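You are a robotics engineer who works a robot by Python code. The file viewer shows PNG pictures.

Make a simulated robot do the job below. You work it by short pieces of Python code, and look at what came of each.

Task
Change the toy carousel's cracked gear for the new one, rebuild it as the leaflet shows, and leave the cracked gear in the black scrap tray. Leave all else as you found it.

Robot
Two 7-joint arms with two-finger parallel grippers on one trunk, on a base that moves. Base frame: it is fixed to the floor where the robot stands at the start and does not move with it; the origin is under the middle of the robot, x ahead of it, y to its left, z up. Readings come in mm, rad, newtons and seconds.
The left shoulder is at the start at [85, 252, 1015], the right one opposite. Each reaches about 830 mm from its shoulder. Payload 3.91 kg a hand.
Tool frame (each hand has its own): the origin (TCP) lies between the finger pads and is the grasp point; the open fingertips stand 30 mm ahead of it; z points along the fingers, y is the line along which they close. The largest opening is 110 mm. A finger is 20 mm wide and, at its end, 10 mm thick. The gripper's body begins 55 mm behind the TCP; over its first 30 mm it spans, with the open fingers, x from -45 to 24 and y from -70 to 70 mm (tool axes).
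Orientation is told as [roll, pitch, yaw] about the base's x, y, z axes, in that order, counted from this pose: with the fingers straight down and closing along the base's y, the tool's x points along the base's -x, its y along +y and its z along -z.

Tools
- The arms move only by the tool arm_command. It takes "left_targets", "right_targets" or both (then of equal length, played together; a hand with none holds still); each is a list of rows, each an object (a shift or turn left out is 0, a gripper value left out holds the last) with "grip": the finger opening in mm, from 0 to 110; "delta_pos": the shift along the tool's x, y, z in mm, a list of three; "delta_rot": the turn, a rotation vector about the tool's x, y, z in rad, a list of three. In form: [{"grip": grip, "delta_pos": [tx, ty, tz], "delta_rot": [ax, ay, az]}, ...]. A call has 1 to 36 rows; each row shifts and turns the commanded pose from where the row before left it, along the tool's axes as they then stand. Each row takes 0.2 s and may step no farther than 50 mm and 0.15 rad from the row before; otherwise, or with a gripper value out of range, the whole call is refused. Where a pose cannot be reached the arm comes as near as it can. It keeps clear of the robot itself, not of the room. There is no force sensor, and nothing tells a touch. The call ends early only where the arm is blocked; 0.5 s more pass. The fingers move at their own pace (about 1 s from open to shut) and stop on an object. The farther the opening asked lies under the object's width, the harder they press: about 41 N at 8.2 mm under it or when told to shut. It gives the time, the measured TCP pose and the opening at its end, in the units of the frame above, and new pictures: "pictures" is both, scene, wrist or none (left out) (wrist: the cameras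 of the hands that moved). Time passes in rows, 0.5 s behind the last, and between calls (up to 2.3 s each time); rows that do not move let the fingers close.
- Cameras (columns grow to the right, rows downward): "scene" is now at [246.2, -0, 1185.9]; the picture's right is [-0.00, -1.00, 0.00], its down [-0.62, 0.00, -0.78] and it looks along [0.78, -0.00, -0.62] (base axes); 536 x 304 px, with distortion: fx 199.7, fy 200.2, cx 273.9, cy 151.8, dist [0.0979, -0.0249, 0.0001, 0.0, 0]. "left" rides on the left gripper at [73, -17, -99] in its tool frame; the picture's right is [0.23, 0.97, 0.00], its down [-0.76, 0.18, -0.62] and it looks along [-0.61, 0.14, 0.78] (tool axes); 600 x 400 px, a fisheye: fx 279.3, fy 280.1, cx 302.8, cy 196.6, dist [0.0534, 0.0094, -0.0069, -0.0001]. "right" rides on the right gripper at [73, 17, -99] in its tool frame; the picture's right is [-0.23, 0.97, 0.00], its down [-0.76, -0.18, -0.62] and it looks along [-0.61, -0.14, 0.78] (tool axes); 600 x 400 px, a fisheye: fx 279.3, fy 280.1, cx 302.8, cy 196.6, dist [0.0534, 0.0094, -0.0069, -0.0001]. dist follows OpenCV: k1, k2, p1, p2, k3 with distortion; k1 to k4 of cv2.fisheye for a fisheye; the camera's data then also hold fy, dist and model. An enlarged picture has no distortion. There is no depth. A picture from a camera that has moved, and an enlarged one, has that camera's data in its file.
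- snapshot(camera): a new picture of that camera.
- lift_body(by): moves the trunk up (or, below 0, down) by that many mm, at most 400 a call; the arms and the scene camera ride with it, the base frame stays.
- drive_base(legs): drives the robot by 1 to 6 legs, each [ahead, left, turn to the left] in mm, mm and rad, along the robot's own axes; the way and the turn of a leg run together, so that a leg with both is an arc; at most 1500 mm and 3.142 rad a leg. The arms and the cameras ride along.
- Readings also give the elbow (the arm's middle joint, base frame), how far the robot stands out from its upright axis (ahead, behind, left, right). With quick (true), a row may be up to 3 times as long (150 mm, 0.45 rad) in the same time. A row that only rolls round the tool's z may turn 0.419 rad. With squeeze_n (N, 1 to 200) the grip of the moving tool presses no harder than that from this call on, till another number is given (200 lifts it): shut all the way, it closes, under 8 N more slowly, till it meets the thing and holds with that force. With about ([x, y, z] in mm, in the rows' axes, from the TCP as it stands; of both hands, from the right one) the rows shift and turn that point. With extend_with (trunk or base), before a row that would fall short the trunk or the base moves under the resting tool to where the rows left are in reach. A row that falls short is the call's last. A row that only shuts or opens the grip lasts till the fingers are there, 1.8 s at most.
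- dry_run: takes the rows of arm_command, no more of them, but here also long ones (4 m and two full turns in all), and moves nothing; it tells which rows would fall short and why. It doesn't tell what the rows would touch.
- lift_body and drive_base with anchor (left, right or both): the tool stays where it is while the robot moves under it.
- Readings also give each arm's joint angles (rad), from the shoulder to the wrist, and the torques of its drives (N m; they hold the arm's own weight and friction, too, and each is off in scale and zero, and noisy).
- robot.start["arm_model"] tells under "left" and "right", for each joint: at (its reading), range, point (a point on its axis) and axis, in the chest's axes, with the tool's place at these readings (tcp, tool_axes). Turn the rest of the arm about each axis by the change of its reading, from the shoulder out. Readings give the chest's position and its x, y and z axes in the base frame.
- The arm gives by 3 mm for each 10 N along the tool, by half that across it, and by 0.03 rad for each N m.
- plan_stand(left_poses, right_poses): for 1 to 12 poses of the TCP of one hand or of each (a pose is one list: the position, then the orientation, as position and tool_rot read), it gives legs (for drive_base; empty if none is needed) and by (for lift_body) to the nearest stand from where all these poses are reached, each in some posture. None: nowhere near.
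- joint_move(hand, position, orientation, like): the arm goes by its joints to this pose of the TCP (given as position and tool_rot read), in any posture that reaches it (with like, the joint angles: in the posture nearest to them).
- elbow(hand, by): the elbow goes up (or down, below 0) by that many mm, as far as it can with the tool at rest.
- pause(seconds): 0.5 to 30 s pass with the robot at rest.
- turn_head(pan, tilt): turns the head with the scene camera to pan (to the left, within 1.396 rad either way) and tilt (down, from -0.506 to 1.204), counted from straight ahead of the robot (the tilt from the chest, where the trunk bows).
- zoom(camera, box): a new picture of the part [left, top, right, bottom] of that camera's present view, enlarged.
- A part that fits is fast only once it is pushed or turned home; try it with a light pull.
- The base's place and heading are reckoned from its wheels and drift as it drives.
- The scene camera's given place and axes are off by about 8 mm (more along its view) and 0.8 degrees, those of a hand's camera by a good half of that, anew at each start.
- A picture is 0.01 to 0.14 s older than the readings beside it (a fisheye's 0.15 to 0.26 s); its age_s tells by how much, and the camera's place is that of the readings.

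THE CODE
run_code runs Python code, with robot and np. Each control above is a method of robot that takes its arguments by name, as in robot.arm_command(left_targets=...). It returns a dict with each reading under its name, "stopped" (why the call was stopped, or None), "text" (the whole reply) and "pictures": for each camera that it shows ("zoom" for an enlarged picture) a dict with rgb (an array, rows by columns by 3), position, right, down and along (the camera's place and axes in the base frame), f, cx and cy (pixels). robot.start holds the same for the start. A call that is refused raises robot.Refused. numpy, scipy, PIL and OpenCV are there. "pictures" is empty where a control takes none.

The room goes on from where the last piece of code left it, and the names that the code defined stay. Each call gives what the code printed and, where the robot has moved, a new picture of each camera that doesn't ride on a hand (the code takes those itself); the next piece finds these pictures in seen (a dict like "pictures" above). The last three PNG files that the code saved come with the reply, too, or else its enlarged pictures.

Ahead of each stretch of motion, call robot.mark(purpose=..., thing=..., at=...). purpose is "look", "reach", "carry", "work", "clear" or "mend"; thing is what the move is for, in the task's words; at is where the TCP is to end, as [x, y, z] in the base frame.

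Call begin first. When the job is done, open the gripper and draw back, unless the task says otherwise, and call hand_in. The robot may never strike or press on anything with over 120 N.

Request:
begin()

```text
The code runs in /workdir/runs/start0.
time: 0.0
left_position: [443.2, 183.4, 974.6]
left_tool_rot: [-0.001, 0.0, 0.002]
left_grip_width: 110.4
left_joint angles: [2.175, 0.702, -1.08, 2.011, -1.353, 2.011, -1.785]
left_joint torques: [16.79, -1.12, 6.64, -2.15, 0.06, 0.03, -0.03]
left_elbow: [357.9, 444.3, 1026.8]
right_position: [534.4, -176.7, 948.1]
right_tool_rot: [0.001, -0.002, 0.0]
right_grip_width: 110.2
right_joint angles: [2.108, 0.572, -1.096, 1.682, 1.555, -2.011, 1.091]
right_joint torques: [15.91, 0.17, 7.52, -0.24, 0.11, -0.08, -0.03]
right_elbow: [377.0, -411.2, 1007.6]
trunk travel left (down, up): [-275.0, 239.0]
robot x, y, heading: [-1.7, 0.1, -0.002]
stands out: [584.0, 319.0, 522.0, 488.0]
chest position: [68.2, 0.6, 1027.1]
chest axes: [[0.82, 0.0, -0.5723], [0.0, 1.0, 0.0], [0.5723, 0.0, 0.82]]
head pan, tilt: [0.0, 0.672]
at 0 s; pictures: scene
```

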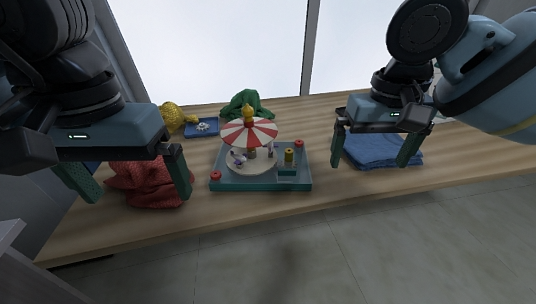

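```python
import numpy as np
from PIL import Image
print(robot.start.keys())
for k,v in robot.start.items():
    if k not in('pictures','text'): print(k, v)
p=robot.start['pictures']['scene']
print({k:v for k,v in p.items() if k!='rgb'})
r=robot.zoom(camera='scene',box=[170,80,340,200])
print(r['text'])
Image.fromarray(r['pictures']['zoom']['rgb']).save('z1.png')
r=robot.snapshot(camera='left'); Image.fromarray(r['pictures']['left']['rgb']).save('l.png')
r=robot.snapshot(camera='right'); Image.fromarray(r['pictures']['right']['rgb']).save('r.png')
```

```text
dict_keys(['stopped', 'text', 'time', 'left_position', 'left_tool_rot', 'left_grip_width', 'left_joint angles', 'left_joint torques', 'left_elbow', 'right_position', 'right_tool_rot', 'right_grip_width', 'right_joint angles', 'right_joint torques', 'right_elbow', 'trunk travel left (down, up)', 'robot x, y, heading', 'stands out', 'chest position', 'chest axes', 'head pan, tilt', 'pictures', 'arm_model'])
stopped None
time 0.0
left_position [443.2, 183.4, 974.6]
left_tool_rot [-0.001, 0.0, 0.002]
left_grip_width 110.4
left_joint angles [2.175, 0.702, -1.08, 2.011, -1.353, 2.011, -1.785]
left_joint torques [16.79, -1.12, 6.64, -2.15, 0.06, 0.03, -0.03]
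left_elbow [357.9, 444.3, 1026.8]
right_position [534.4, -176.7, 948.1]
right_tool_rot [0.001, -0.002, 0.0]
right_grip_width 110.2
right_joint angles [2.108, 0.572, -1.096, 1.682, 1.555, -2.011, 1.091]
right_joint torques [15.91, 0.17, 7.52, -0.24, 0.11, -0.08, -0.03]
right_elbow [377.0, -411.2, 1007.6]
trunk travel left (down, up) [-275.0, 239.0]
robot x, y, heading [-1.7, 0.1, -0.002]
stands out [584.0, 319.0, 522.0, 488.0]
chest position [68.2, 0.6, 1027.1]
chest axes [[0.82, 0.0, -0.5723], [0.0, 1.0, 0.0], [0.5723, 0.0, 0.82]]
head pan, tilt [0.0, 0.672]
arm_model {'left': {'at': [2.1752, 0.70232, -1.08071, 2.01044, -1.35298, 2.00992, -1.78477], 'range': [[-1.15192, 2.96706], [-0.40143, 2.56563], [-2.56563, 2.56563], [0.03491, 2.51327], [-2.86234, 2.86234], [-2.00713, 2.00713], [-3.00197, 3.00197]], 'point': [[20.0, 182.0, 0.0], [20.0, 252.0, 0.0], [82.7, 316.5, 43.3], [235.1, 446.8, 165.7], [246.4, 368.8, 231.7], [228.6, 184.1, 327.6], [260.1, 184.1, 282.5]], 'axis': [[0.0, -1.0, 0.0], [-0.5682, 0.0, 0.8229], [-0.6281, -0.646, -0.4337], [0.7516, -0.3593, -0.5532], [0.085, 0.8844, -0.459], [0.8011, 0.2133, 0.5593], [-0.5724, -0.0002, 0.82]], 'slides': [False, False, False, False, False, False, False], 'tcp': [337.4, 184.1, 171.8], 'tool_axes': [[-0.82, -0.0009, -0.5724], [-0.0009, 1.0, -0.0004], [0.5724, 0.0002, -0.82]]}, 'right': {'at': [2.10818, 0.57334, -1.09589, 1.6825, 1.55474, -2.0101, 1.09066], 'range': [[-1.15192, 2.96706], [-0.40143, 2.56563], [-2.56563, 2.56563], [0.03491, 2.51327], [-2.86234, 2.86234], [-2.00713, 2.00713], [-3.00197, 3.00197]], 'point': [[20.0, -182.0, 0.0], [20.0, -252.0, 0.0], [92.1, -306.2, 42.9], [265.6, -410.1, 162.3], [297.4, -344.8, 235.1], [318.0, -177.1, 357.8], [349.6, -177.1, 312.8]], 'axis': [[0.0, -1.0, 0.0], [0.5119, 0.0, -0.859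], [0.7217, -0.5424, 0.4301], [-0.6683, -0.3841, 0.637], [0.0987, 0.803, 0.5877], [0.7265, -0.4618, 0.509], [0.5736, -0.0005, -0.8192]], 'slides': [False, False, False, False, False, False, False], 'tcp': [427.0, -177.2, 202.2], 'tool_axes': [[-0.8192, -0.0001, -0.5736], [0.0002, 1.0, -0.0005], [0.5736, -0.0005, -0.8192]]}}
{'position': array([ 246.2,   -0. , 1185.9]), 'right': array([-6.e-04, -1.e+00,  0.e+00]), 'down': array([-6.218e-01,  4.000e-04, -7.831e-01]), 'along': array([ 7.831e-01, -5.000e-04, -6.218e-01]), 'f': 199.7, 'cx': 273.9, 'cy': 151.8, 'fy': 200.2, 'dist': array([ 0.0979, -0.0249,  0.0001,  0.    ,  0.    ]), 'model': 'radial', 'age_s': 0.027}
2.58 times; it has an f, cx and cy of its own
at 0 s; pictures: z1.png, l.png, r.png
```

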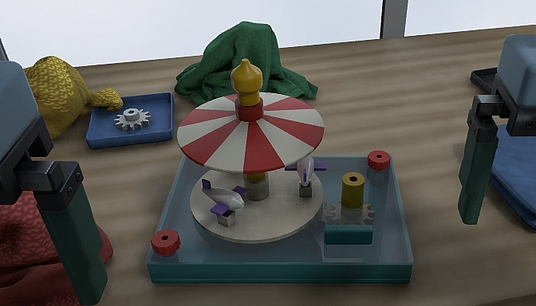

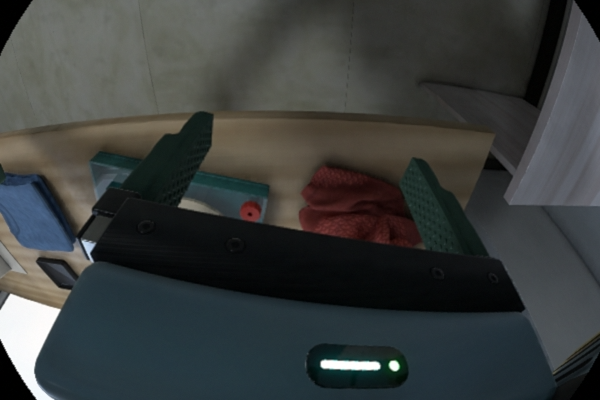

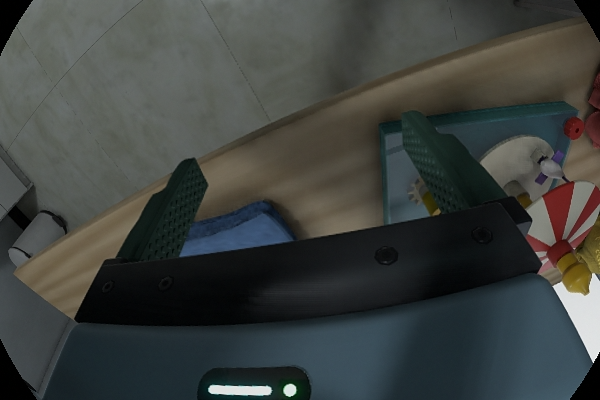

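```python
def Z(cam,box,name,scale=2):
    r=robot.zoom(camera=cam,box=box)
    p=r['pictures']['zoom']
    im=Image.fromarray(p['rgb'])
    if scale!=1: im=im.resize((im.width*scale,im.height*scale),Image.LANCZOS)
    im.save(name)
    print(name,r['text'],p['rgb'].shape,{k:v for k,v in p.items() if k!='rgb'})
    return p
z1=Z('scene',[205,95,325,200],'z1.png')
z2=Z('scene',[320,70,500,180],'z2.png')
z3=Z('left',[0,130,140,330],'z3.png')
```

```text
z1.png 2.94 times; it has an f, cx and cy of its own (306, 536, 3) {'position': array([ 246.2,   -0. , 1185.9]), 'right': array([-6.e-04, -1.e+00,  0.e+00]), 'down': array([-6.218e-01,  4.000e-04, -7.831e-01]), 'along': array([ 7.831e-01, -5.000e-04, -6.218e-01]), 'f': 587.8, 'cx': 293.5, 'cy': 165.5, 'age_s': 0.027}
z2.png 2.84 times; it has an f, cx and cy of its own (306, 536, 3) {'position': array([ 246.2,   -0. , 1185.9]), 'right': array([-6.e-04, -1.e+00,  0.e+00]), 'down': array([-6.218e-01,  4.000e-04, -7.831e-01]), 'along': array([ 7.831e-01, -5.000e-04, -6.218e-01]), 'f': 566.4, 'cx': -93.6, 'cy': 226.9, 'age_s': 0.027}
z3.png 1.80 times; it has an f, cx and cy of its own (600, 600, 3) {'position': array([ 371. ,  167.8, 1072.9]), 'right': array([-2.280e-01,  9.736e-01, -3.000e-04]), 'down': array([0.7615, 0.1785, 0.6231]), 'along': array([ 0.6068,  0.1419, -0.782 ]), 'f': 501.7, 'cx': 924.6, 'cy': 189.6, 'age_s': 0.242}
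at 0 s; pictures: z1.png, z2.png, z3.png
```

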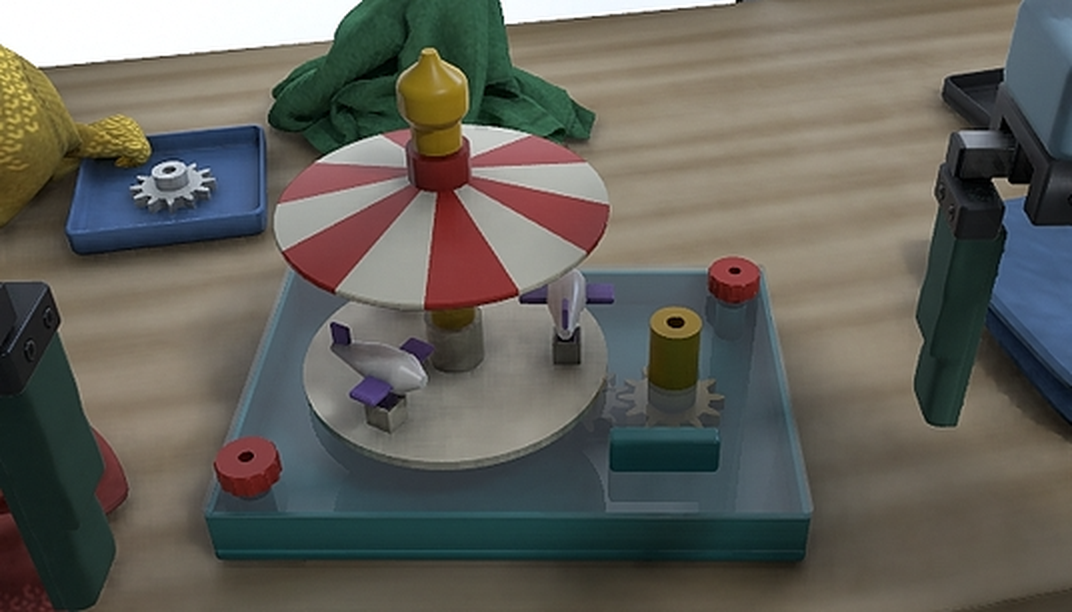

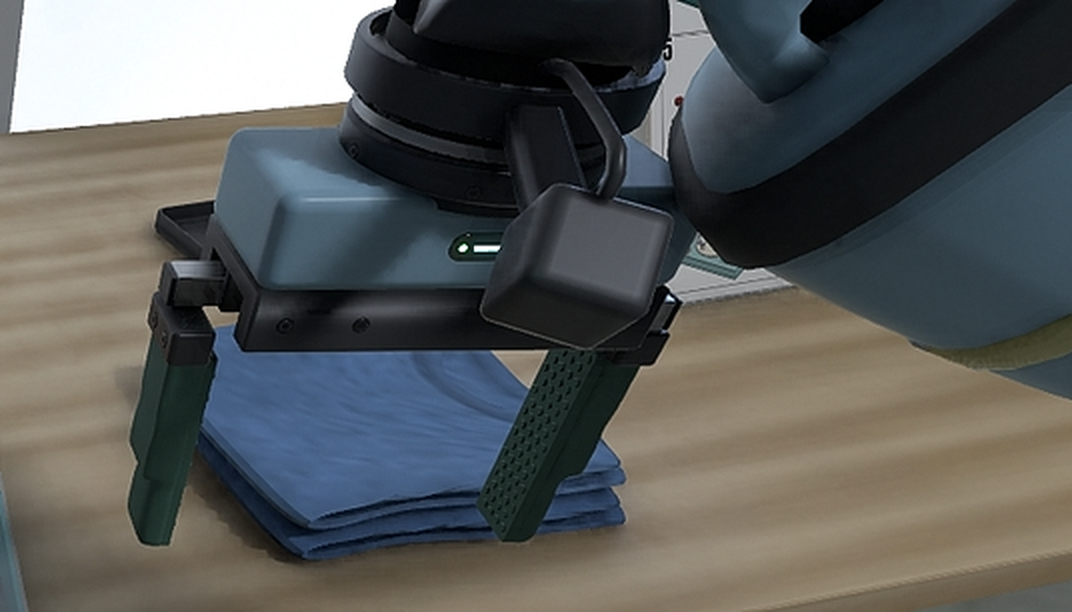

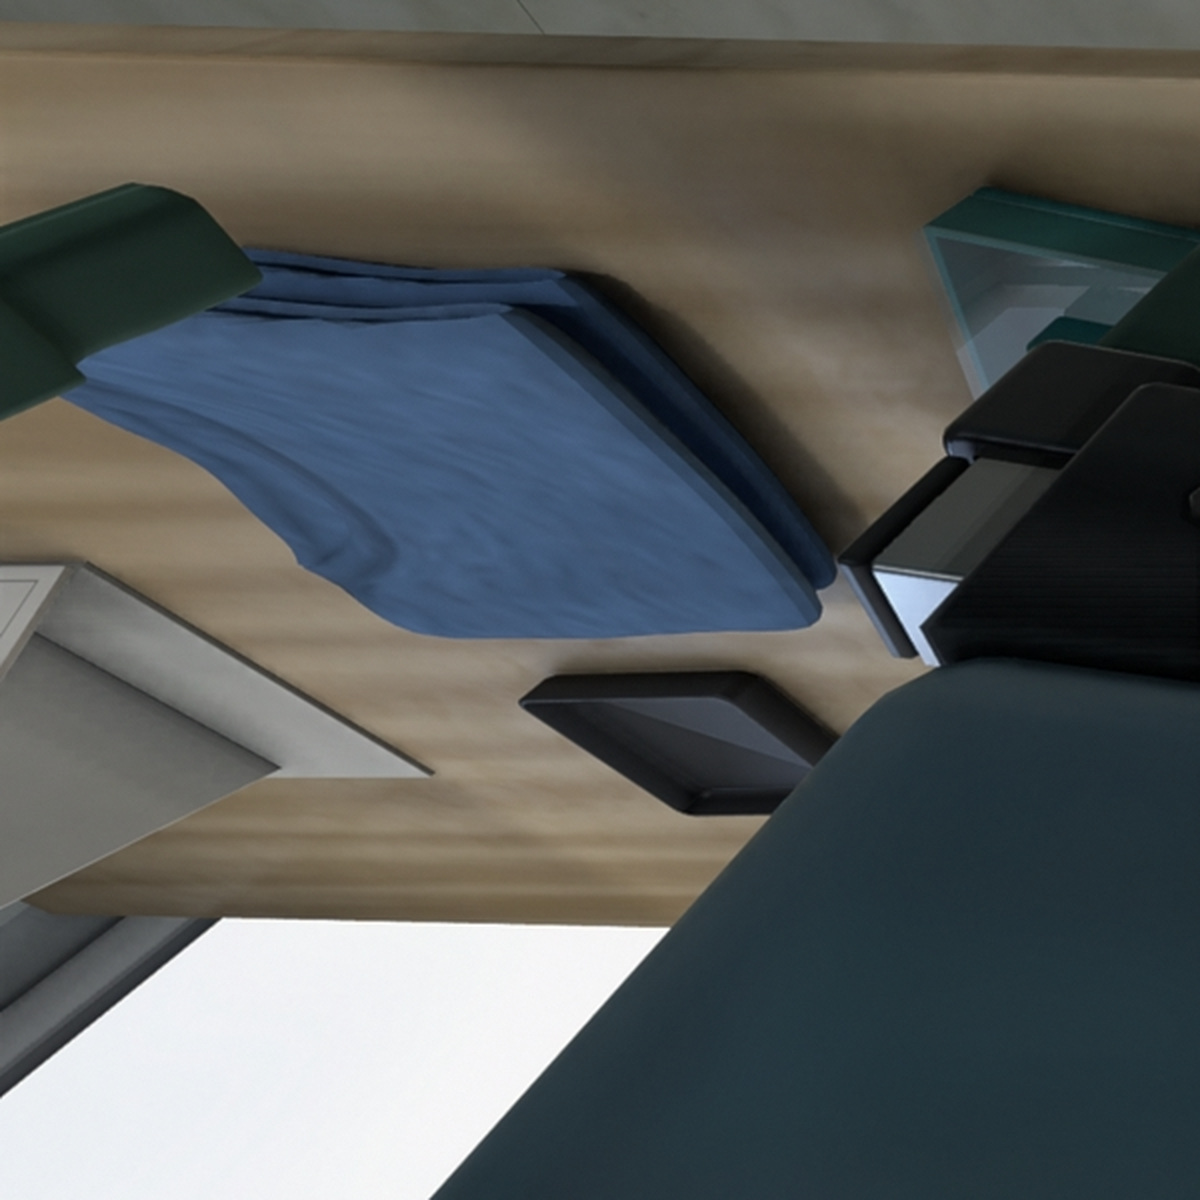

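```python
import cv2, pickle
from scipy.spatial.transform import Rotation as Rot
def ray(p,u,v):
    f=p['f'];fy=p.get('fy',f)
    K=np.array([[f,0,p['cx']],[0,fy,p['cy']],[0,0,1.]])
    pt=np.array([[[u,v]]],float)
    m=p.get('model')
    if m is None or p.get('dist') is None: x,y=(u-p['cx'])/f,(v-p['cy'])/fy
    elif 'fish' in m: x,y=cv2.fisheye.undistortPoints(pt,K,np.array(p['dist'][:4]))[0,0]
    else: x,y=cv2.undistortPointsIter(pt,K,np.array(p['dist']),None,None,(3,100,1e-9))[0,0]
    d=x*np.array(p['right'])+y*np.array(p['down'])+np.array(p['along'])
    return np.array(p['position'],float),d/np.linalg.norm(d)
def proj(p,P):
    P=np.atleast_2d(np.array(P,float))-p['position']
    c=np.stack([P@p['right'],P@p['down'],P@p['along']],1)
    f=p['f'];fy=p.get('fy',f);m=p.get('model')
    x=c[:,0]/c[:,2];y=c[:,1]/c[:,2]
    if m and 'fish' in m:
        r=np.hypot(c[:,0],c[:,1]);th=np.arctan2(r,c[:,2]);k=p['dist']
        td=th*(1+k[0]*th**2+k[1]*th**4+k[2]*th**6+k[3]*th**8)
        x=td*c[:,0]/np.maximum(r,1e-9);y=td*c[:,1]/np.maximum(r,1e-9)
    elif m:
        k=p['dist'];r2=x*x+y*y;s=1+k[0]*r2+k[1]*r2**2+k[4]*r2**3
        x,y=x*s+2*k[2]*x*y+k[3]*(r2+2*x*x),y*s+k[2]*(r2+2*y*y)+2*k[3]*x*y
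    return np.stack([f*x+p['cx'],fy*y+p['cy']],1)
def onz(p,u,v,z):
    o,d=ray(p,u,v);return o+d*(z-o[2])/d[2]
def tri(obs):
    A=np.zeros((3,3));b=np.zeros(3);rs=[]
    for p,u,v in obs:
        o,d=ray(p,u,v);M=np.eye(3)-np.outer(d,d);A+=M;b+=M@o;rs.append((o,M))
    X=np.linalg.solve(A,b)
    return X,[round(float(np.linalg.norm(M@(X-o))),1) for o,M in rs]
np.set_printoptions(precision=1,suppress=True)
zr=Z('right',[370,80,600,310],'z2.png')
zl=Z('left',[150,140,300,250],'z3.png')
zs=Z('scene',[220,135,310,195],'z1.png')
```

```text
z2.png 1.46 times; it has an f, cx and cy of its own (600, 600, 3) {'position': array([ 460.5, -160.5, 1048.6]), 'right': array([0.2, 1. , 0. ]), 'down': array([ 0.8, -0.2,  0.6]), 'along': array([ 0.6, -0.1, -0.8]), 'f': 406.7, 'cx': -99.6, 'cy': 304.2, 'age_s': 0.188}
z3.png 3.61 times; it has an f, cx and cy of its own (600, 600, 3) {'position': array([ 371. ,  167.8, 1072.9]), 'right': array([-0.2,  1. , -0. ]), 'down': array([0.8, 0.2, 0.6]), 'along': array([ 0.6,  0.1, -0.8]), 'f': 1008.2, 'cx': 609.8, 'cy': 306.4, 'age_s': 0.242}
z1.png 5.14 times; it has an f, cx and cy of its own (306, 536, 3) {'position': array([ 246.2,   -0. , 1185.9]), 'right': array([-0., -1.,  0.]), 'down': array([-0.6,  0. , -0.8]), 'along': array([ 0.8, -0. , -0.6]), 'f': 1026.5, 'cx': 313.0, 'cy': 85.9, 'age_s': 0.027}
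at 0 s; pictures: z2.png, z3.png, z1.png
```

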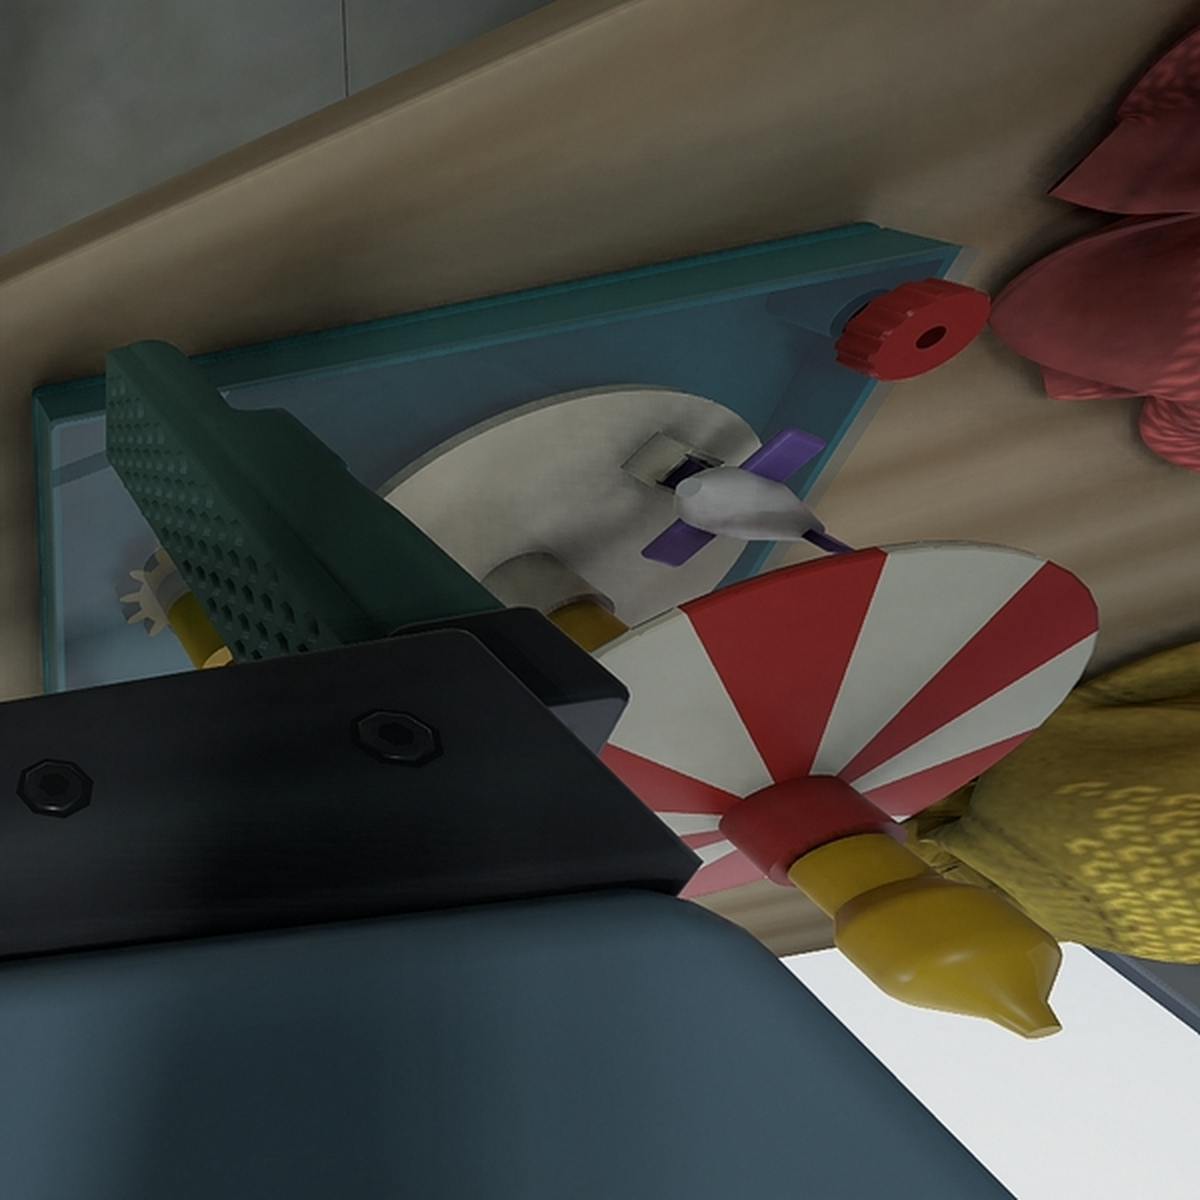

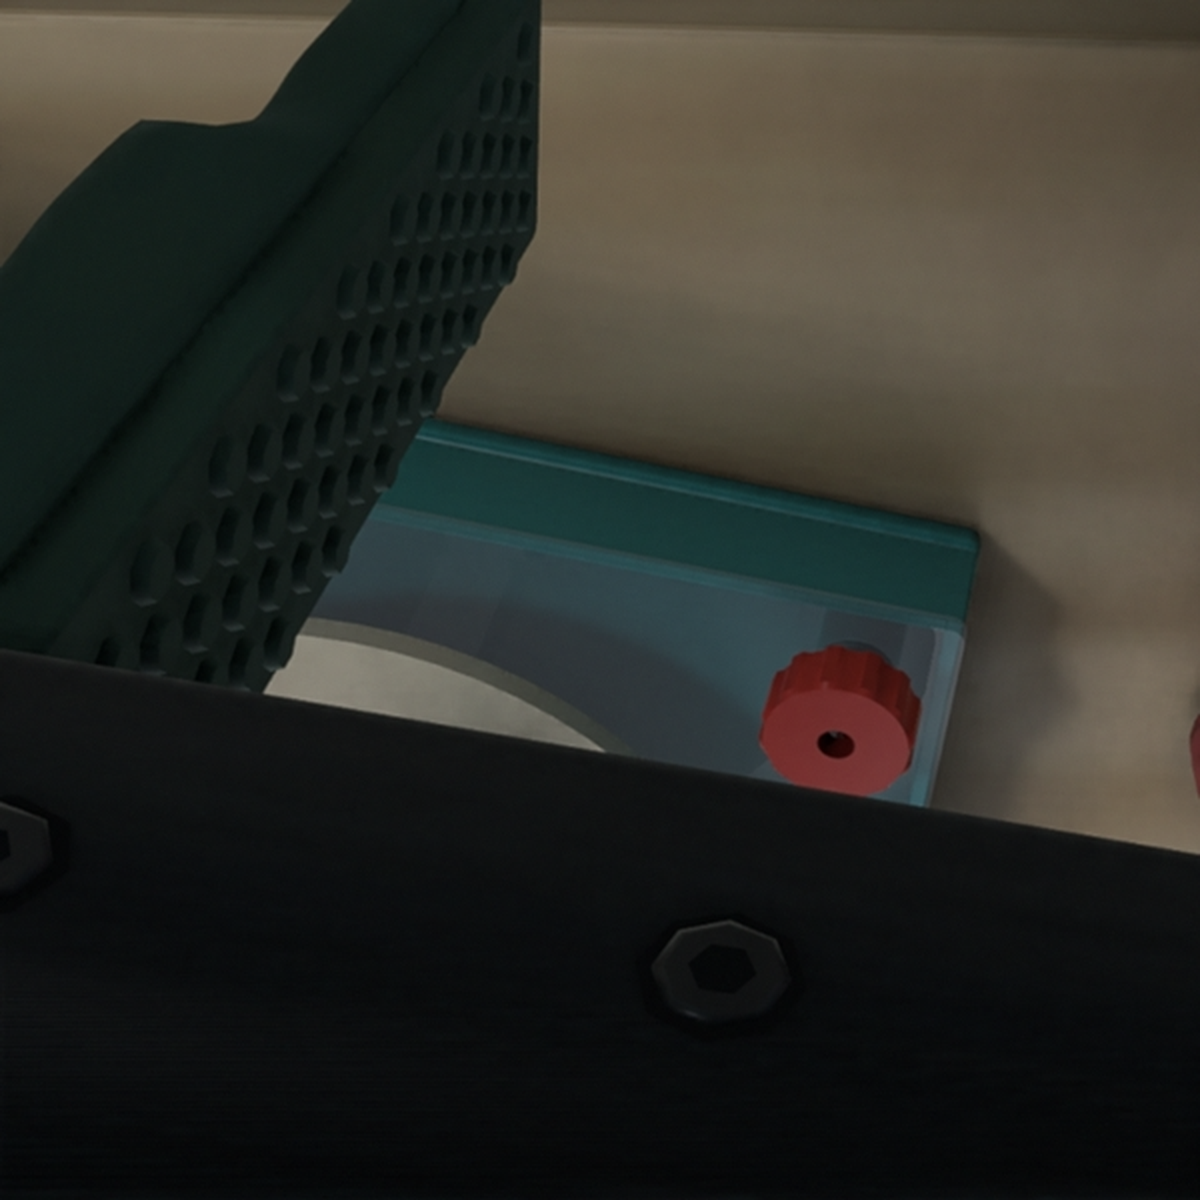

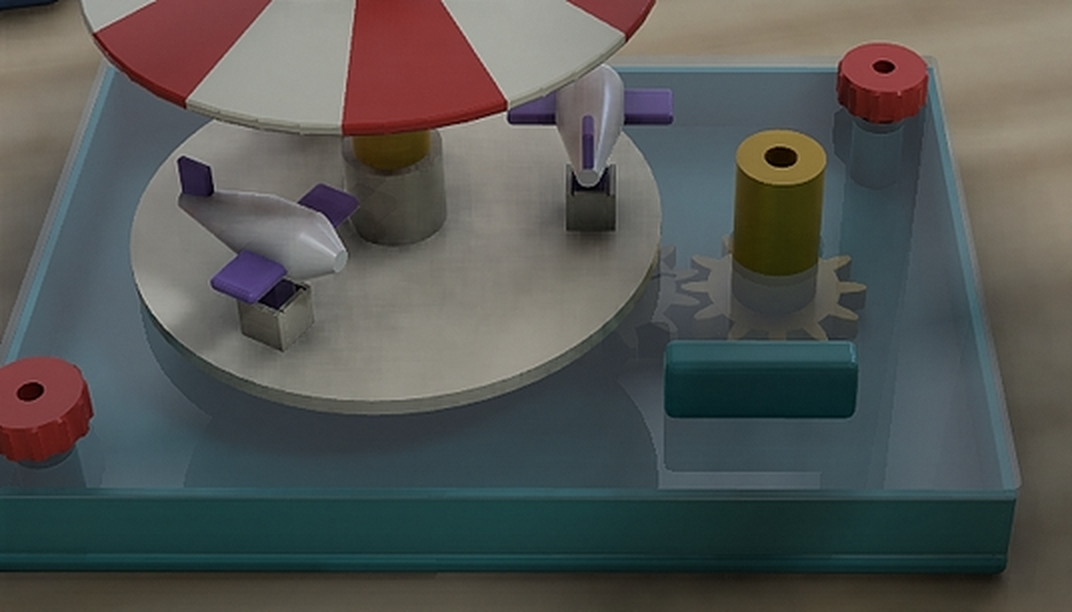

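```python
h=lambda p,u,v:(p,u/2-0.25,v/2-0.25)
print('nutA',tri([h(z1,246,457),h(zr,930,336),h(zl,836,744)]))
print('nutA sc+r',tri([h(z1,246,457),h(zr,930,336)]))
print('nutA l+r',tri([h(zl,836,744),h(zr,930,336)]))
print('nutA l+s',tri([h(zl,836,744),h(z1,246,457)]))
print('finial',tri([h(z1,429,50),h(zr,1045,1031)]))
print('corner bottom NL',tri([h(z1,217,558),h(zr,872,224),h(zl,976,530)]))
print('corner top NL',tri([h(z1,205,514),h(zr,972,248),h(zl,966,626)]))
print('corner bottom NR',tri([h(z1,806,560),h(zr,34,388),h(z3,985,187)]))
print('plane nose',tri([h(z1,422,381),h(zr,689,489)]))
```

```text
nutA (array([627.6, 155.6, 804.3]), [4.5, 2.2, 2.4])
nutA sc+r (array([627.3, 154.2, 806.5]), [3.3, 3.3])
nutA l+r (array([626.7, 156.1, 801.9]), [0.0, 0.0])
nutA l+s (array([627.8, 155.8, 805.7]), [3.4, 3.4])
finial (array([706.5,  66.9, 968.3]), [2.9, 2.9])
corner bottom NL (array([610.1, 173.9, 756.5]), [3.7, 1.4, 2.4])
corner top NL (array([610.6, 174.4, 785.6]), [4.0, 1.6, 2.6])
corner bottom NR (array([ 612. , -101.4,  747.7]), [7.5, 3.8, 4.5])
plane nose (array([645.3,  73.6, 836.3]), [3.3, 3.3])
at 0 s; pictures: none, as the robot has not moved
```

```python
T=750
for n,(p,u,v) in dict(leaf_front=h(z3,80,565),leaf_back=h(z3,435,773),leaf_fr_s=h(z2,795,287),tray1=h(z3,548,678),tray2=h(z3,750,675),cloth1=h(z3,570,275),cloth2=h(z3,835,580),cloth3=h(z2,625,520),cloth4=h(z2,300,557),gear=h(z1,172,190),bt1=h(z1,75,252),bt2=h(z1,265,232),bt3=h(z1,265,140)).items():
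    print(n,onz(p,u,v,T))
s=robot.start['pictures']['scene']
for u,v in [(35,263),(200,233),(536,172),(240,99),(400,88),(110,110),(130,207),(192,190),(105,185),(160,135),(220,120),(275,120)]: print((u,v),onz(s,u,v,T))
a=Z('scene',[400,60,480,130],'z1.png')
b=Z('left',[0,220,60,320],'z2.png',1)
```

```text
leaf_front [ 928.  -579.5  750. ]
leaf_back [1108.2 -529.8  750. ]
leaf_fr_s [ 999.3 -746.8  750. ]
tray1 [ 982.3 -410.5  750. ]
tray2 [ 954.3 -303.1  750. ]
cloth1 [ 683.  -258.8  750. ]
cloth2 [ 857.  -228.6  750. ]
cloth3 [ 734.  -468.4  750. ]
cloth4 [ 703.3 -270.6  750. ]
gear [955.3 291.6 750. ]
bt1 [878.7 333.7 750. ]
bt2 [902.1 214.8 750. ]
bt3 [1026.3  241.4  750. ]
(35, 263) [445.6 468.5 750. ]
(200, 233) [497.8 168.6 750. ]
(536, 172) [ 701.4 -756.5  750. ]
(240, 99) [1234.4  175.1  750. ]
(400, 88) [1357.5 -694.   750. ]
(110, 110) [1093.7  727.9  750. ]
(130, 207) [572.3 362.4 750. ]
(192, 190) [624.4 228.2 750. ]
(105, 185) [647.5 469.2 750. ]
(160, 135) [898. 433. 750.]
(220, 120) [1016.6  233.4  750. ]
(275, 120) [1018.3   -5.3  750. ]
z1.png 4.56 times; it has an f, cx and cy of its own (306, 536, 3) {'position': array([ 246.2,   -0. , 1185.9]), 'right': array([-0., -1.,  0.]), 'down': array([-0.6,  0. , -0.8]), 'along': array([ 0.8, -0. , -0.6]), 'f': 911.4, 'cx': -446.7, 'cy': 399.1, 'age_s': 0.027}
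z2.png 3.06 times; it has an f, cx and cy of its own (600, 600, 3) {'position': array([ 371. ,  167.8, 1072.9]), 'right': array([-0.2,  1. , -0. ]), 'down': array([0.8, 0.2, 0.6]), 'along': array([ 0.6,  0.1, -0.8]), 'f': 855.4, 'cx': 1549.1, 'cy': -60.6, 'age_s': 0.242}
at 0 s; pictures: z1.png, z2.png
```

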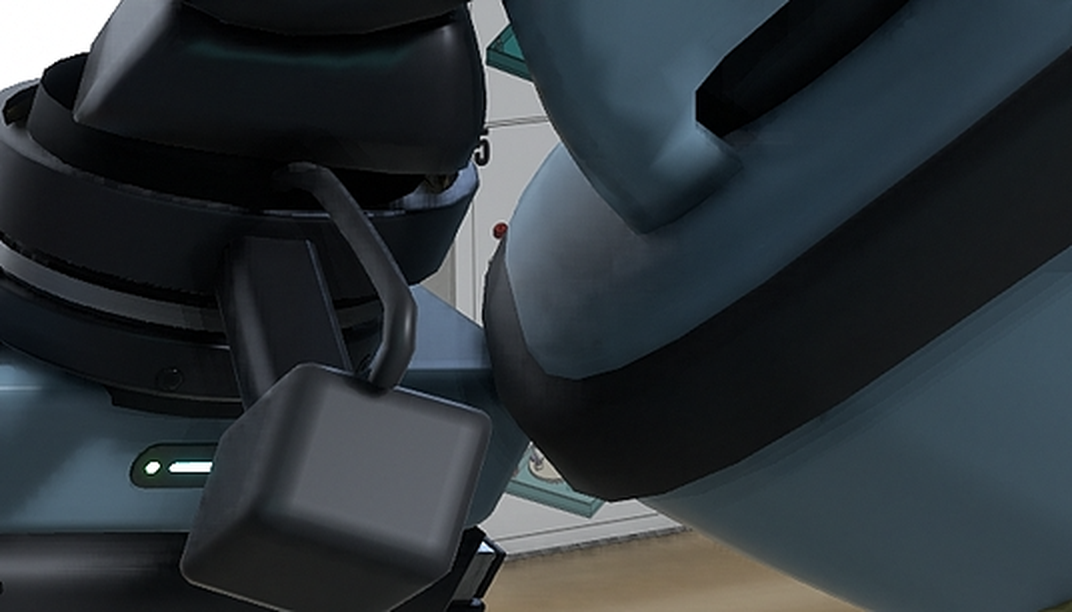

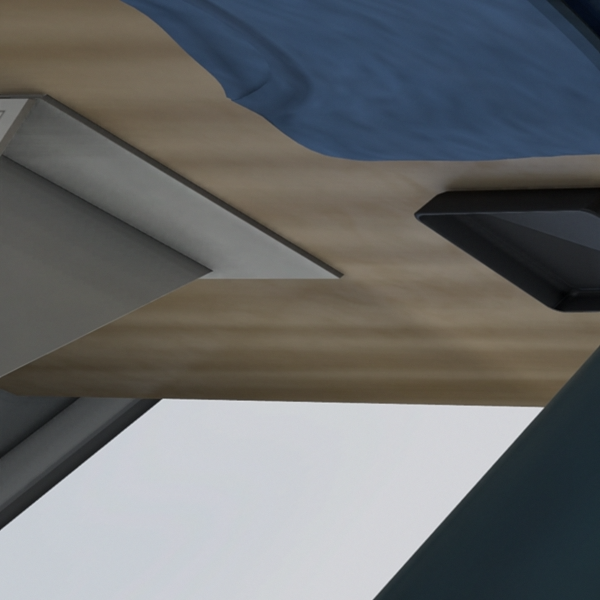

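```python
R0=np.diag([-1.,1,-1])
def Rm(rpy): return Rot.from_euler('xyz',rpy).as_matrix()@R0
def rpy_of(R): return Rot.from_matrix(R@R0).as_euler('xyz')
last=dict(robot.start)
def upd(r):
    for k,v in r.items():
        if k not in('pictures',): last[k]=v
    return r
def pose(hand): return np.array(last[hand+'_position'],float),Rm(last[hand+'_tool_rot'])
def mkrows(p0,Ra,wps,step=40,rstep=0.13):
    # wps: list of dict(p,R,g,step,n)
    rows=[];p=p0.copy();R=Ra.copy()
    for w in wps:
        p1=np.array(w.get('p',p),float);R1=w.get('R',R)
        rv=Rot.from_matrix(R.T@R1).as_rotvec() if 'rv' not in w else np.array(w['rv'],float)
        n=max(1,int(np.ceil(np.linalg.norm(p1-p)/w.get('step',step)-1e-6)),int(np.ceil(np.linalg.norm(rv)/w.get('rstep',rstep)-1e-6)),w.get('n',1))
        dp=(p1-p)/n;dR=Rot.from_rotvec(rv/n).as_matrix()
        for i in range(n):
            row={'delta_pos':[float(x) for x in R.T@dp],'delta_rot':[float(x) for x in rv/n]}
            if 'g' in w: row['grip']=float(w['g'])
            rows.append(row);R=R@dR;p=p+dp
    return rows
def show(r,hands=('left','right')):
    for hd in hands:
        print(hd,last[hd+'_position'],last[hd+'_tool_rot'],'w',last[hd+'_grip_width'],'q',last[hd+'_joint angles'],'el',last[hd+'_elbow'])
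    print('stopped',r.get('stopped'),'t',last['time'],'chest',last['chest position'])
def move(hand,wps,pictures='none',**kw):
    p,R=pose(hand);rows=mkrows(p,R,wps)
    r=upd(robot.arm_command(**{hand+'_targets':rows},pictures=pictures,**kw))
    show(r,(hand,));return r
def dry(hand,wps):
    p,R=pose(hand);rows=mkrows(p,R,wps)
    r=robot.dry_run(**{hand+'_targets':rows});print(r['text']);return r
w=[dict(p=[440,-385,915],R=Rm([0,0,0]))]
r=dry('right',w);print(r.keys())
print(robot.plan_stand(left_poses=[[706,67,950,0,0,0],[950,290,775,0,0,0],[706,67,1050,0,0,0]],right_poses=[[1000,-350,780,0,0,0],[800,-80,800,0,0,0]])['text'])
```

```text
every row is in reach
dict_keys(['stopped', 'text', 'every row is in reach', 'pictures'])
legs: [[375.0, -150.0, 0.0]]
by: -100.0
at 0 s; pictures: scene
```

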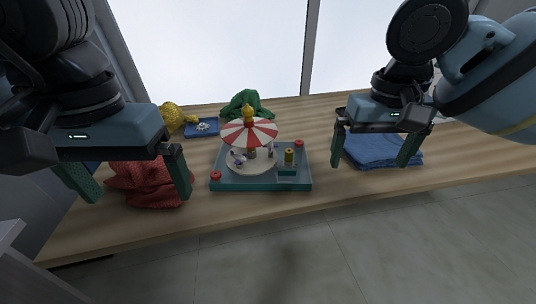

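```python
robot.mark(purpose='look',thing='leaflet',at=[440,-385,915])
r=move('right',w)
lf=Z('scene',[400,10,536,135],'z1.png')
```

```text
right [442.0, -385.9, 915.2] [0.003, -0.004, 0.002] w 110.2 q [2.234, 1.302, -1.351, 2.023, 1.703, -1.805, 0.737] el [202.8, -562.4, 1027.3]
stopped None t 1.7 chest [68.2, 0.7, 1027.1]
z1.png 2.60 times; it has an f, cx and cy of its own (306, 536, 3) {'position': array([ 246.1,    0.1, 1185.9]), 'right': array([-0., -1.,  0.]), 'down': array([-0.6,  0. , -0.8]), 'along': array([ 0.8, -0. , -0.6]), 'f': 519.2, 'cx': -128.0, 'cy': 346.3, 'age_s': 0.034}
at 2 s; pictures: scene, z1.png
```

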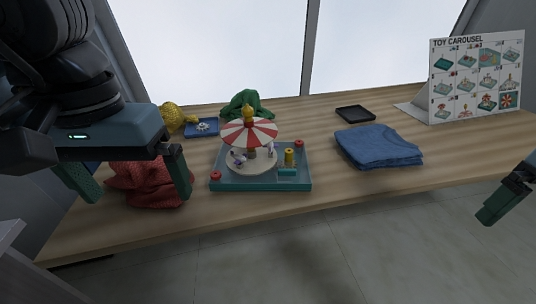

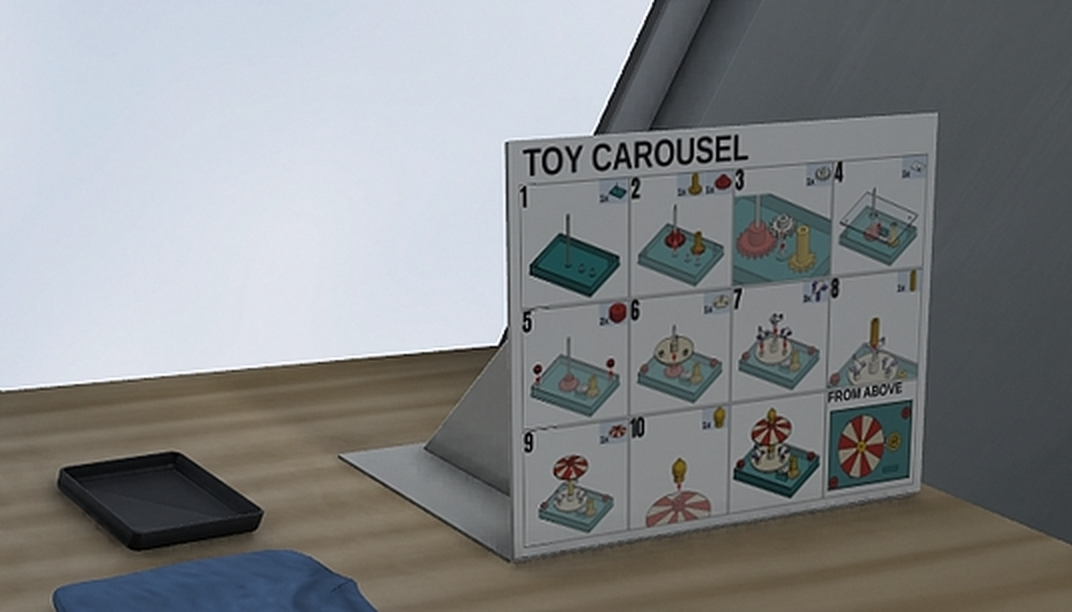

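```python
a=Z('scene',[428,38,480,74],'z1.png',3)
a=Z('scene',[474,36,526,72],'z2.png',3)
a=Z('scene',[428,68,480,100],'z3.png',3)
```

```text
z1.png 8.86 times; it has an f, cx and cy of its own (306, 536, 3) {'position': array([ 246.1,    0.1, 1185.9]), 'right': array([-0., -1.,  0.]), 'down': array([-0.6,  0. , -0.8]), 'along': array([ 0.8, -0. , -0.6]), 'f': 1768.8, 'cx': -1223.2, 'cy': 945.7, 'age_s': 0.034}
z2.png 9.02 times; it has an f, cx and cy of its own (306, 536, 3) {'position': array([ 246.1,    0.1, 1185.9]), 'right': array([-0., -1.,  0.]), 'down': array([-0.6,  0. , -0.8]), 'along': array([ 0.8, -0. , -0.6]), 'f': 1800.5, 'cx': -1610.3, 'cy': 964.7, 'age_s': 0.034}
z3.png 9.88 times; it has an f, cx and cy of its own (306, 536, 3) {'position': array([ 246.1,    0.1, 1185.9]), 'right': array([-0., -1.,  0.]), 'down': array([-0.6,  0. , -0.8]), 'along': array([ 0.8, -0. , -0.6]), 'f': 1972.5, 'cx': -1402.8, 'cy': 782.1, 'age_s': 0.034}
at 2 s; pictures: z1.png, z2.png, z3.png
```

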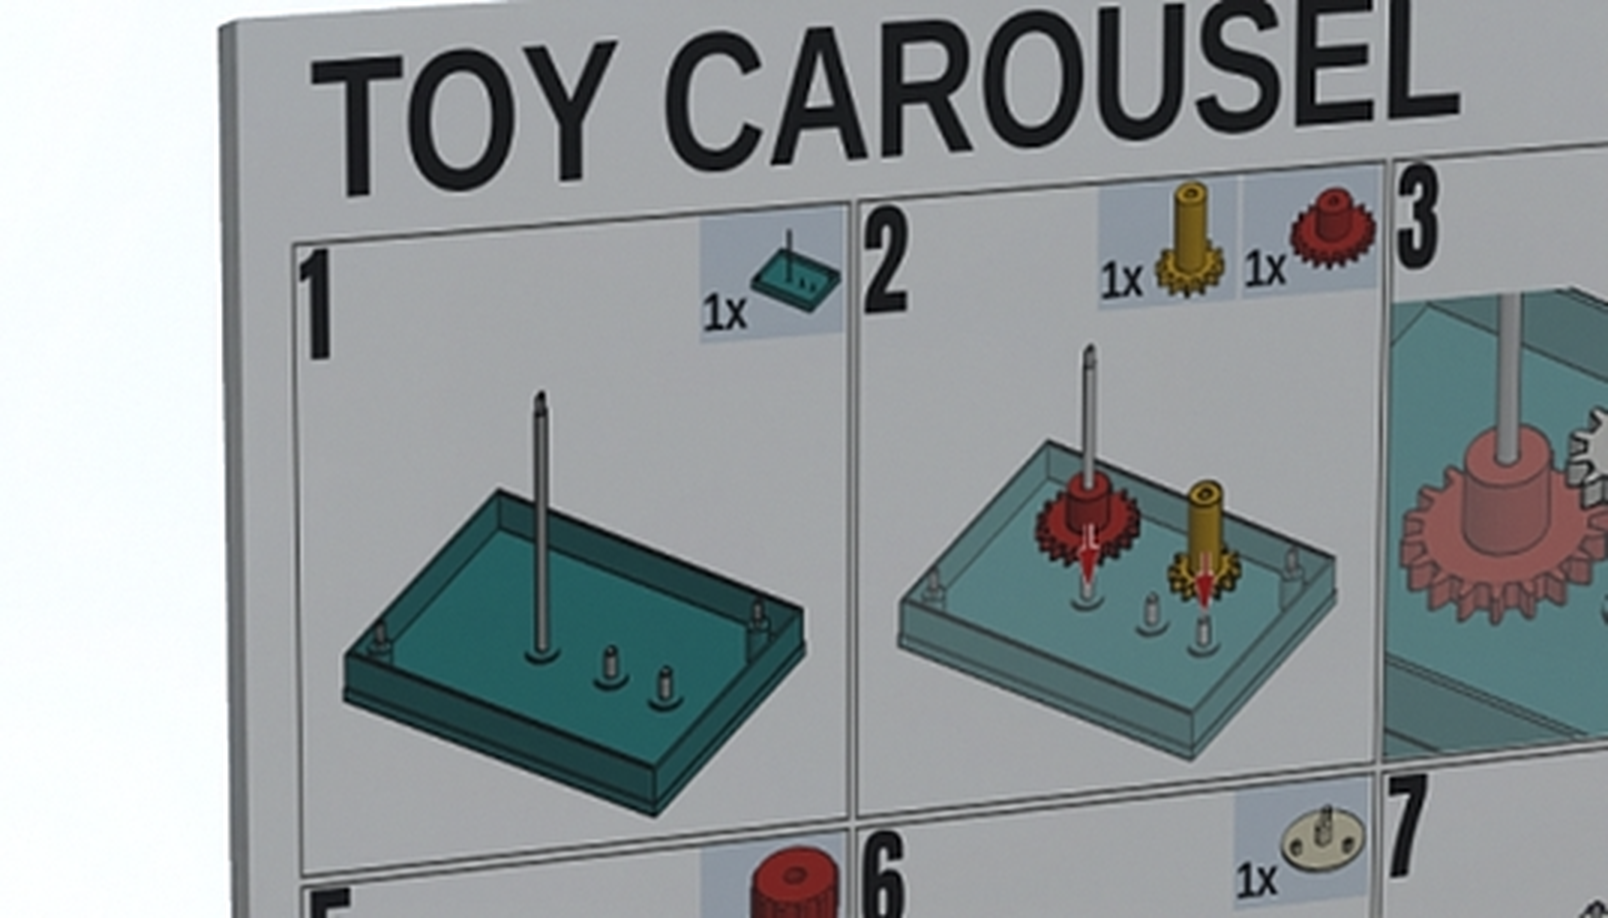

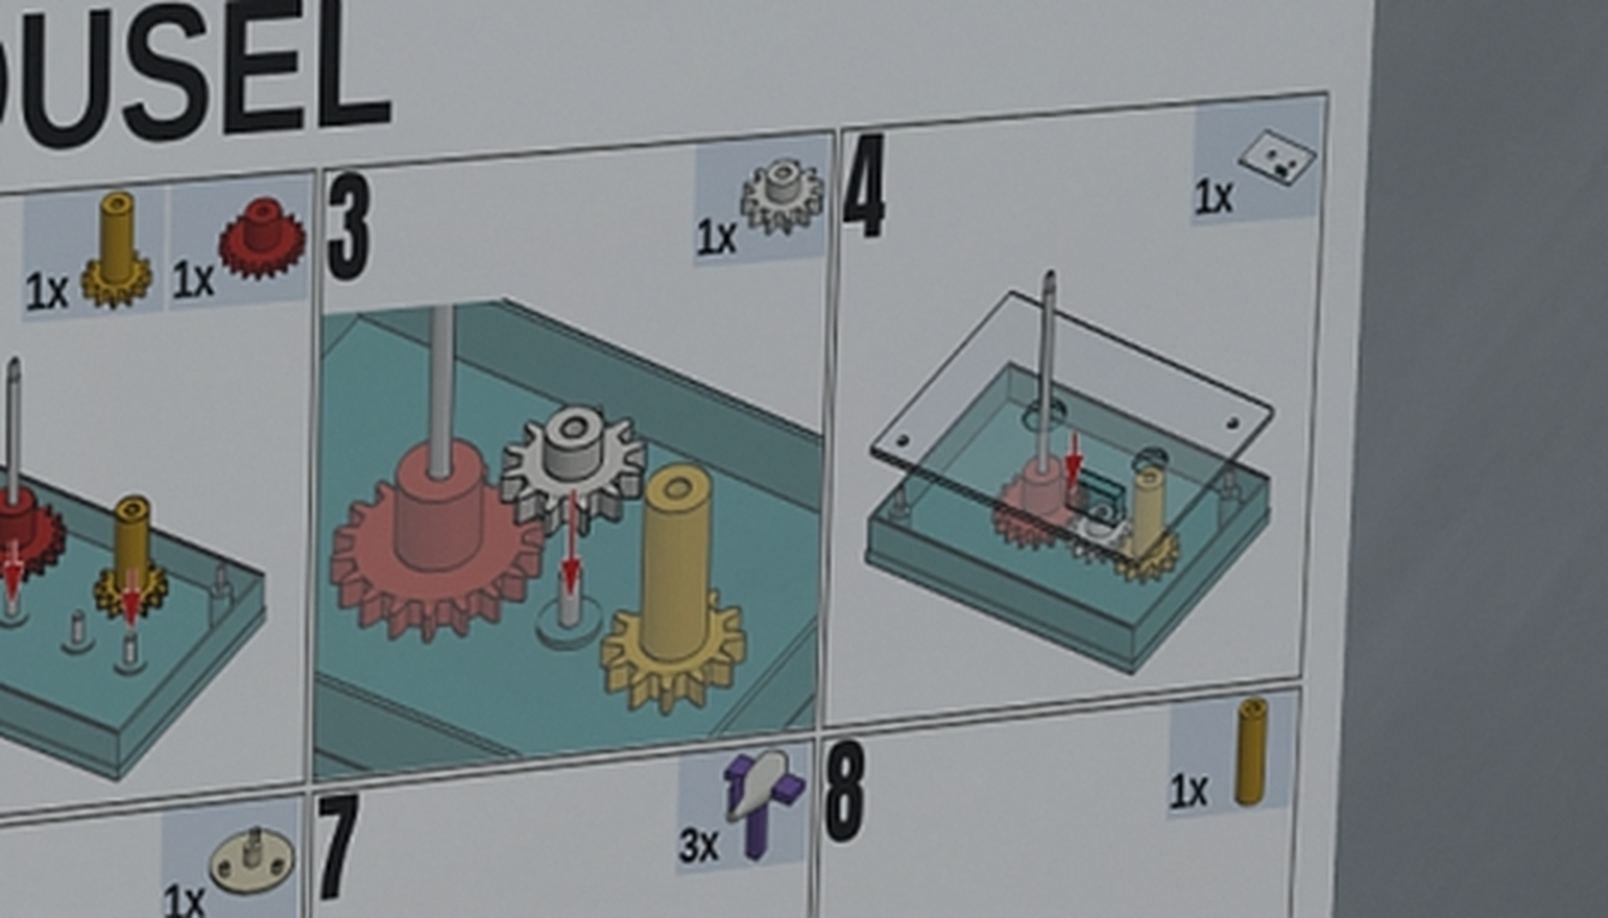

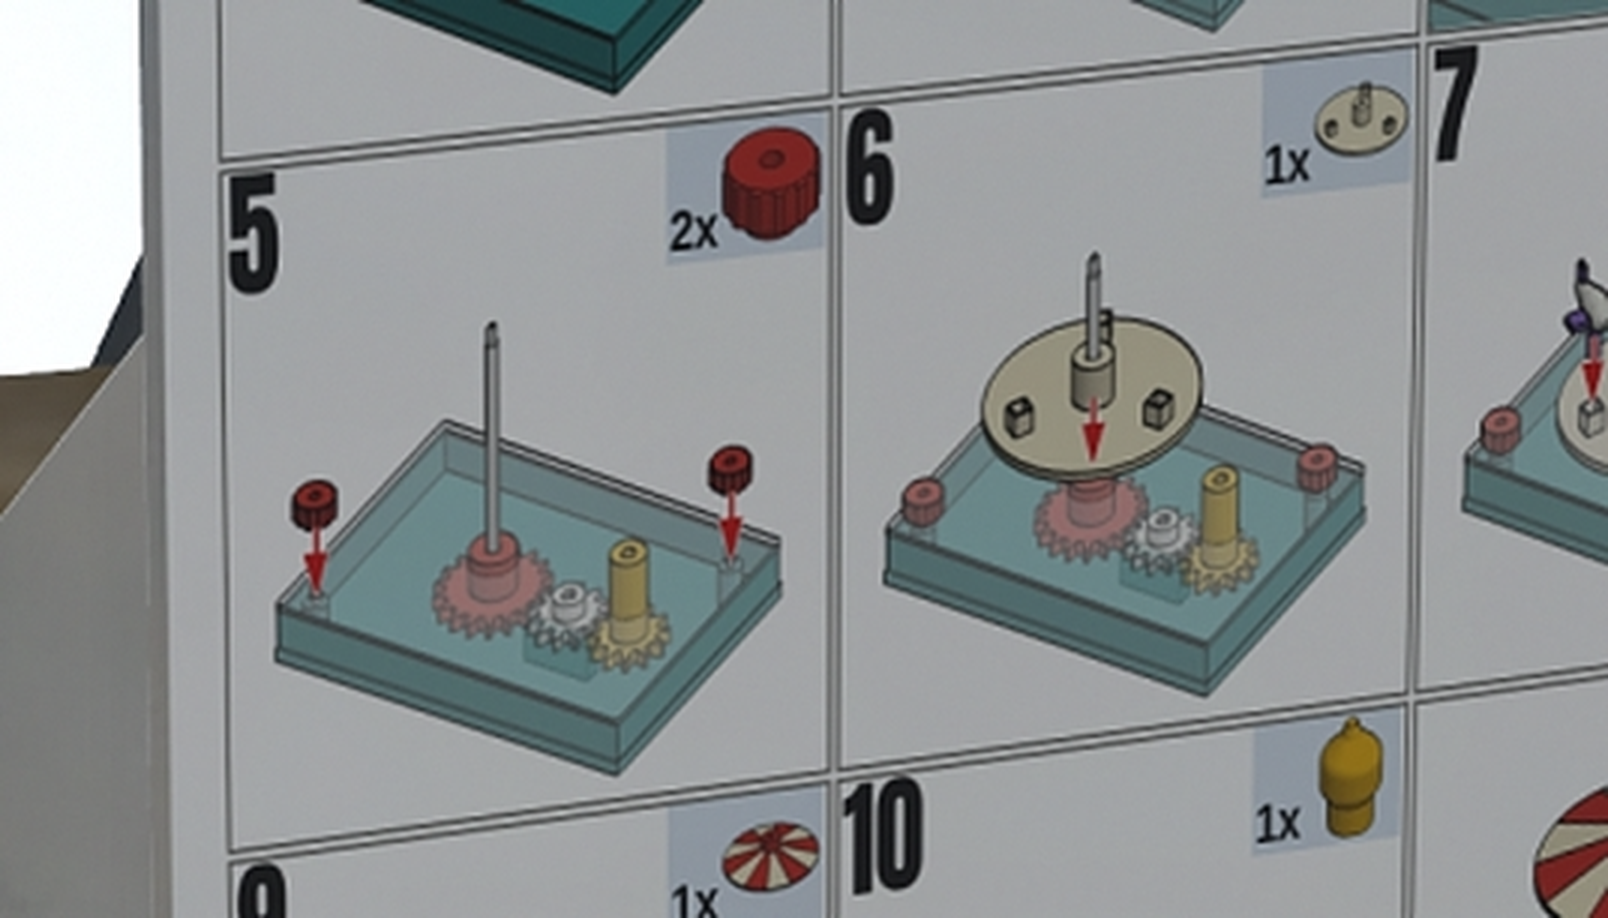

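```python
a=Z('scene',[474,62,526,94],'z1.png',3)
a=Z('scene',[428,94,480,126],'z2.png',3)
a=Z('scene',[472,88,524,120],'z3.png',3)
```

```text
z1.png 10.08 times; it has an f, cx and cy of its own (306, 536, 3) {'position': array([ 246.1,    0.1, 1185.9]), 'right': array([-0., -1.,  0.]), 'down': array([-0.6,  0. , -0.8]), 'along': array([ 0.8, -0. , -0.6]), 'f': 2012.0, 'cx': -1836.7, 'cy': 839.9, 'age_s': 0.034}
z2.png 9.95 times; it has an f, cx and cy of its own (306, 536, 3) {'position': array([ 246.1,    0.1, 1185.9]), 'right': array([-0., -1.,  0.]), 'down': array([-0.6,  0. , -0.8]), 'along': array([ 0.8, -0. , -0.6]), 'f': 1987.2, 'cx': -1420.1, 'cy': 545.9, 'age_s': 0.034}
z3.png 10.10 times; it has an f, cx and cy of its own (306, 536, 3) {'position': array([ 246.1,    0.1, 1185.9]), 'right': array([-0., -1.,  0.]), 'down': array([-0.6,  0. , -0.8]), 'along': array([ 0.8, -0. , -0.6]), 'f': 2017.0, 'cx': -1829.7, 'cy': 601.0, 'age_s': 0.034}
at 2 s; pictures: z1.png, z2.png, z3.png
```

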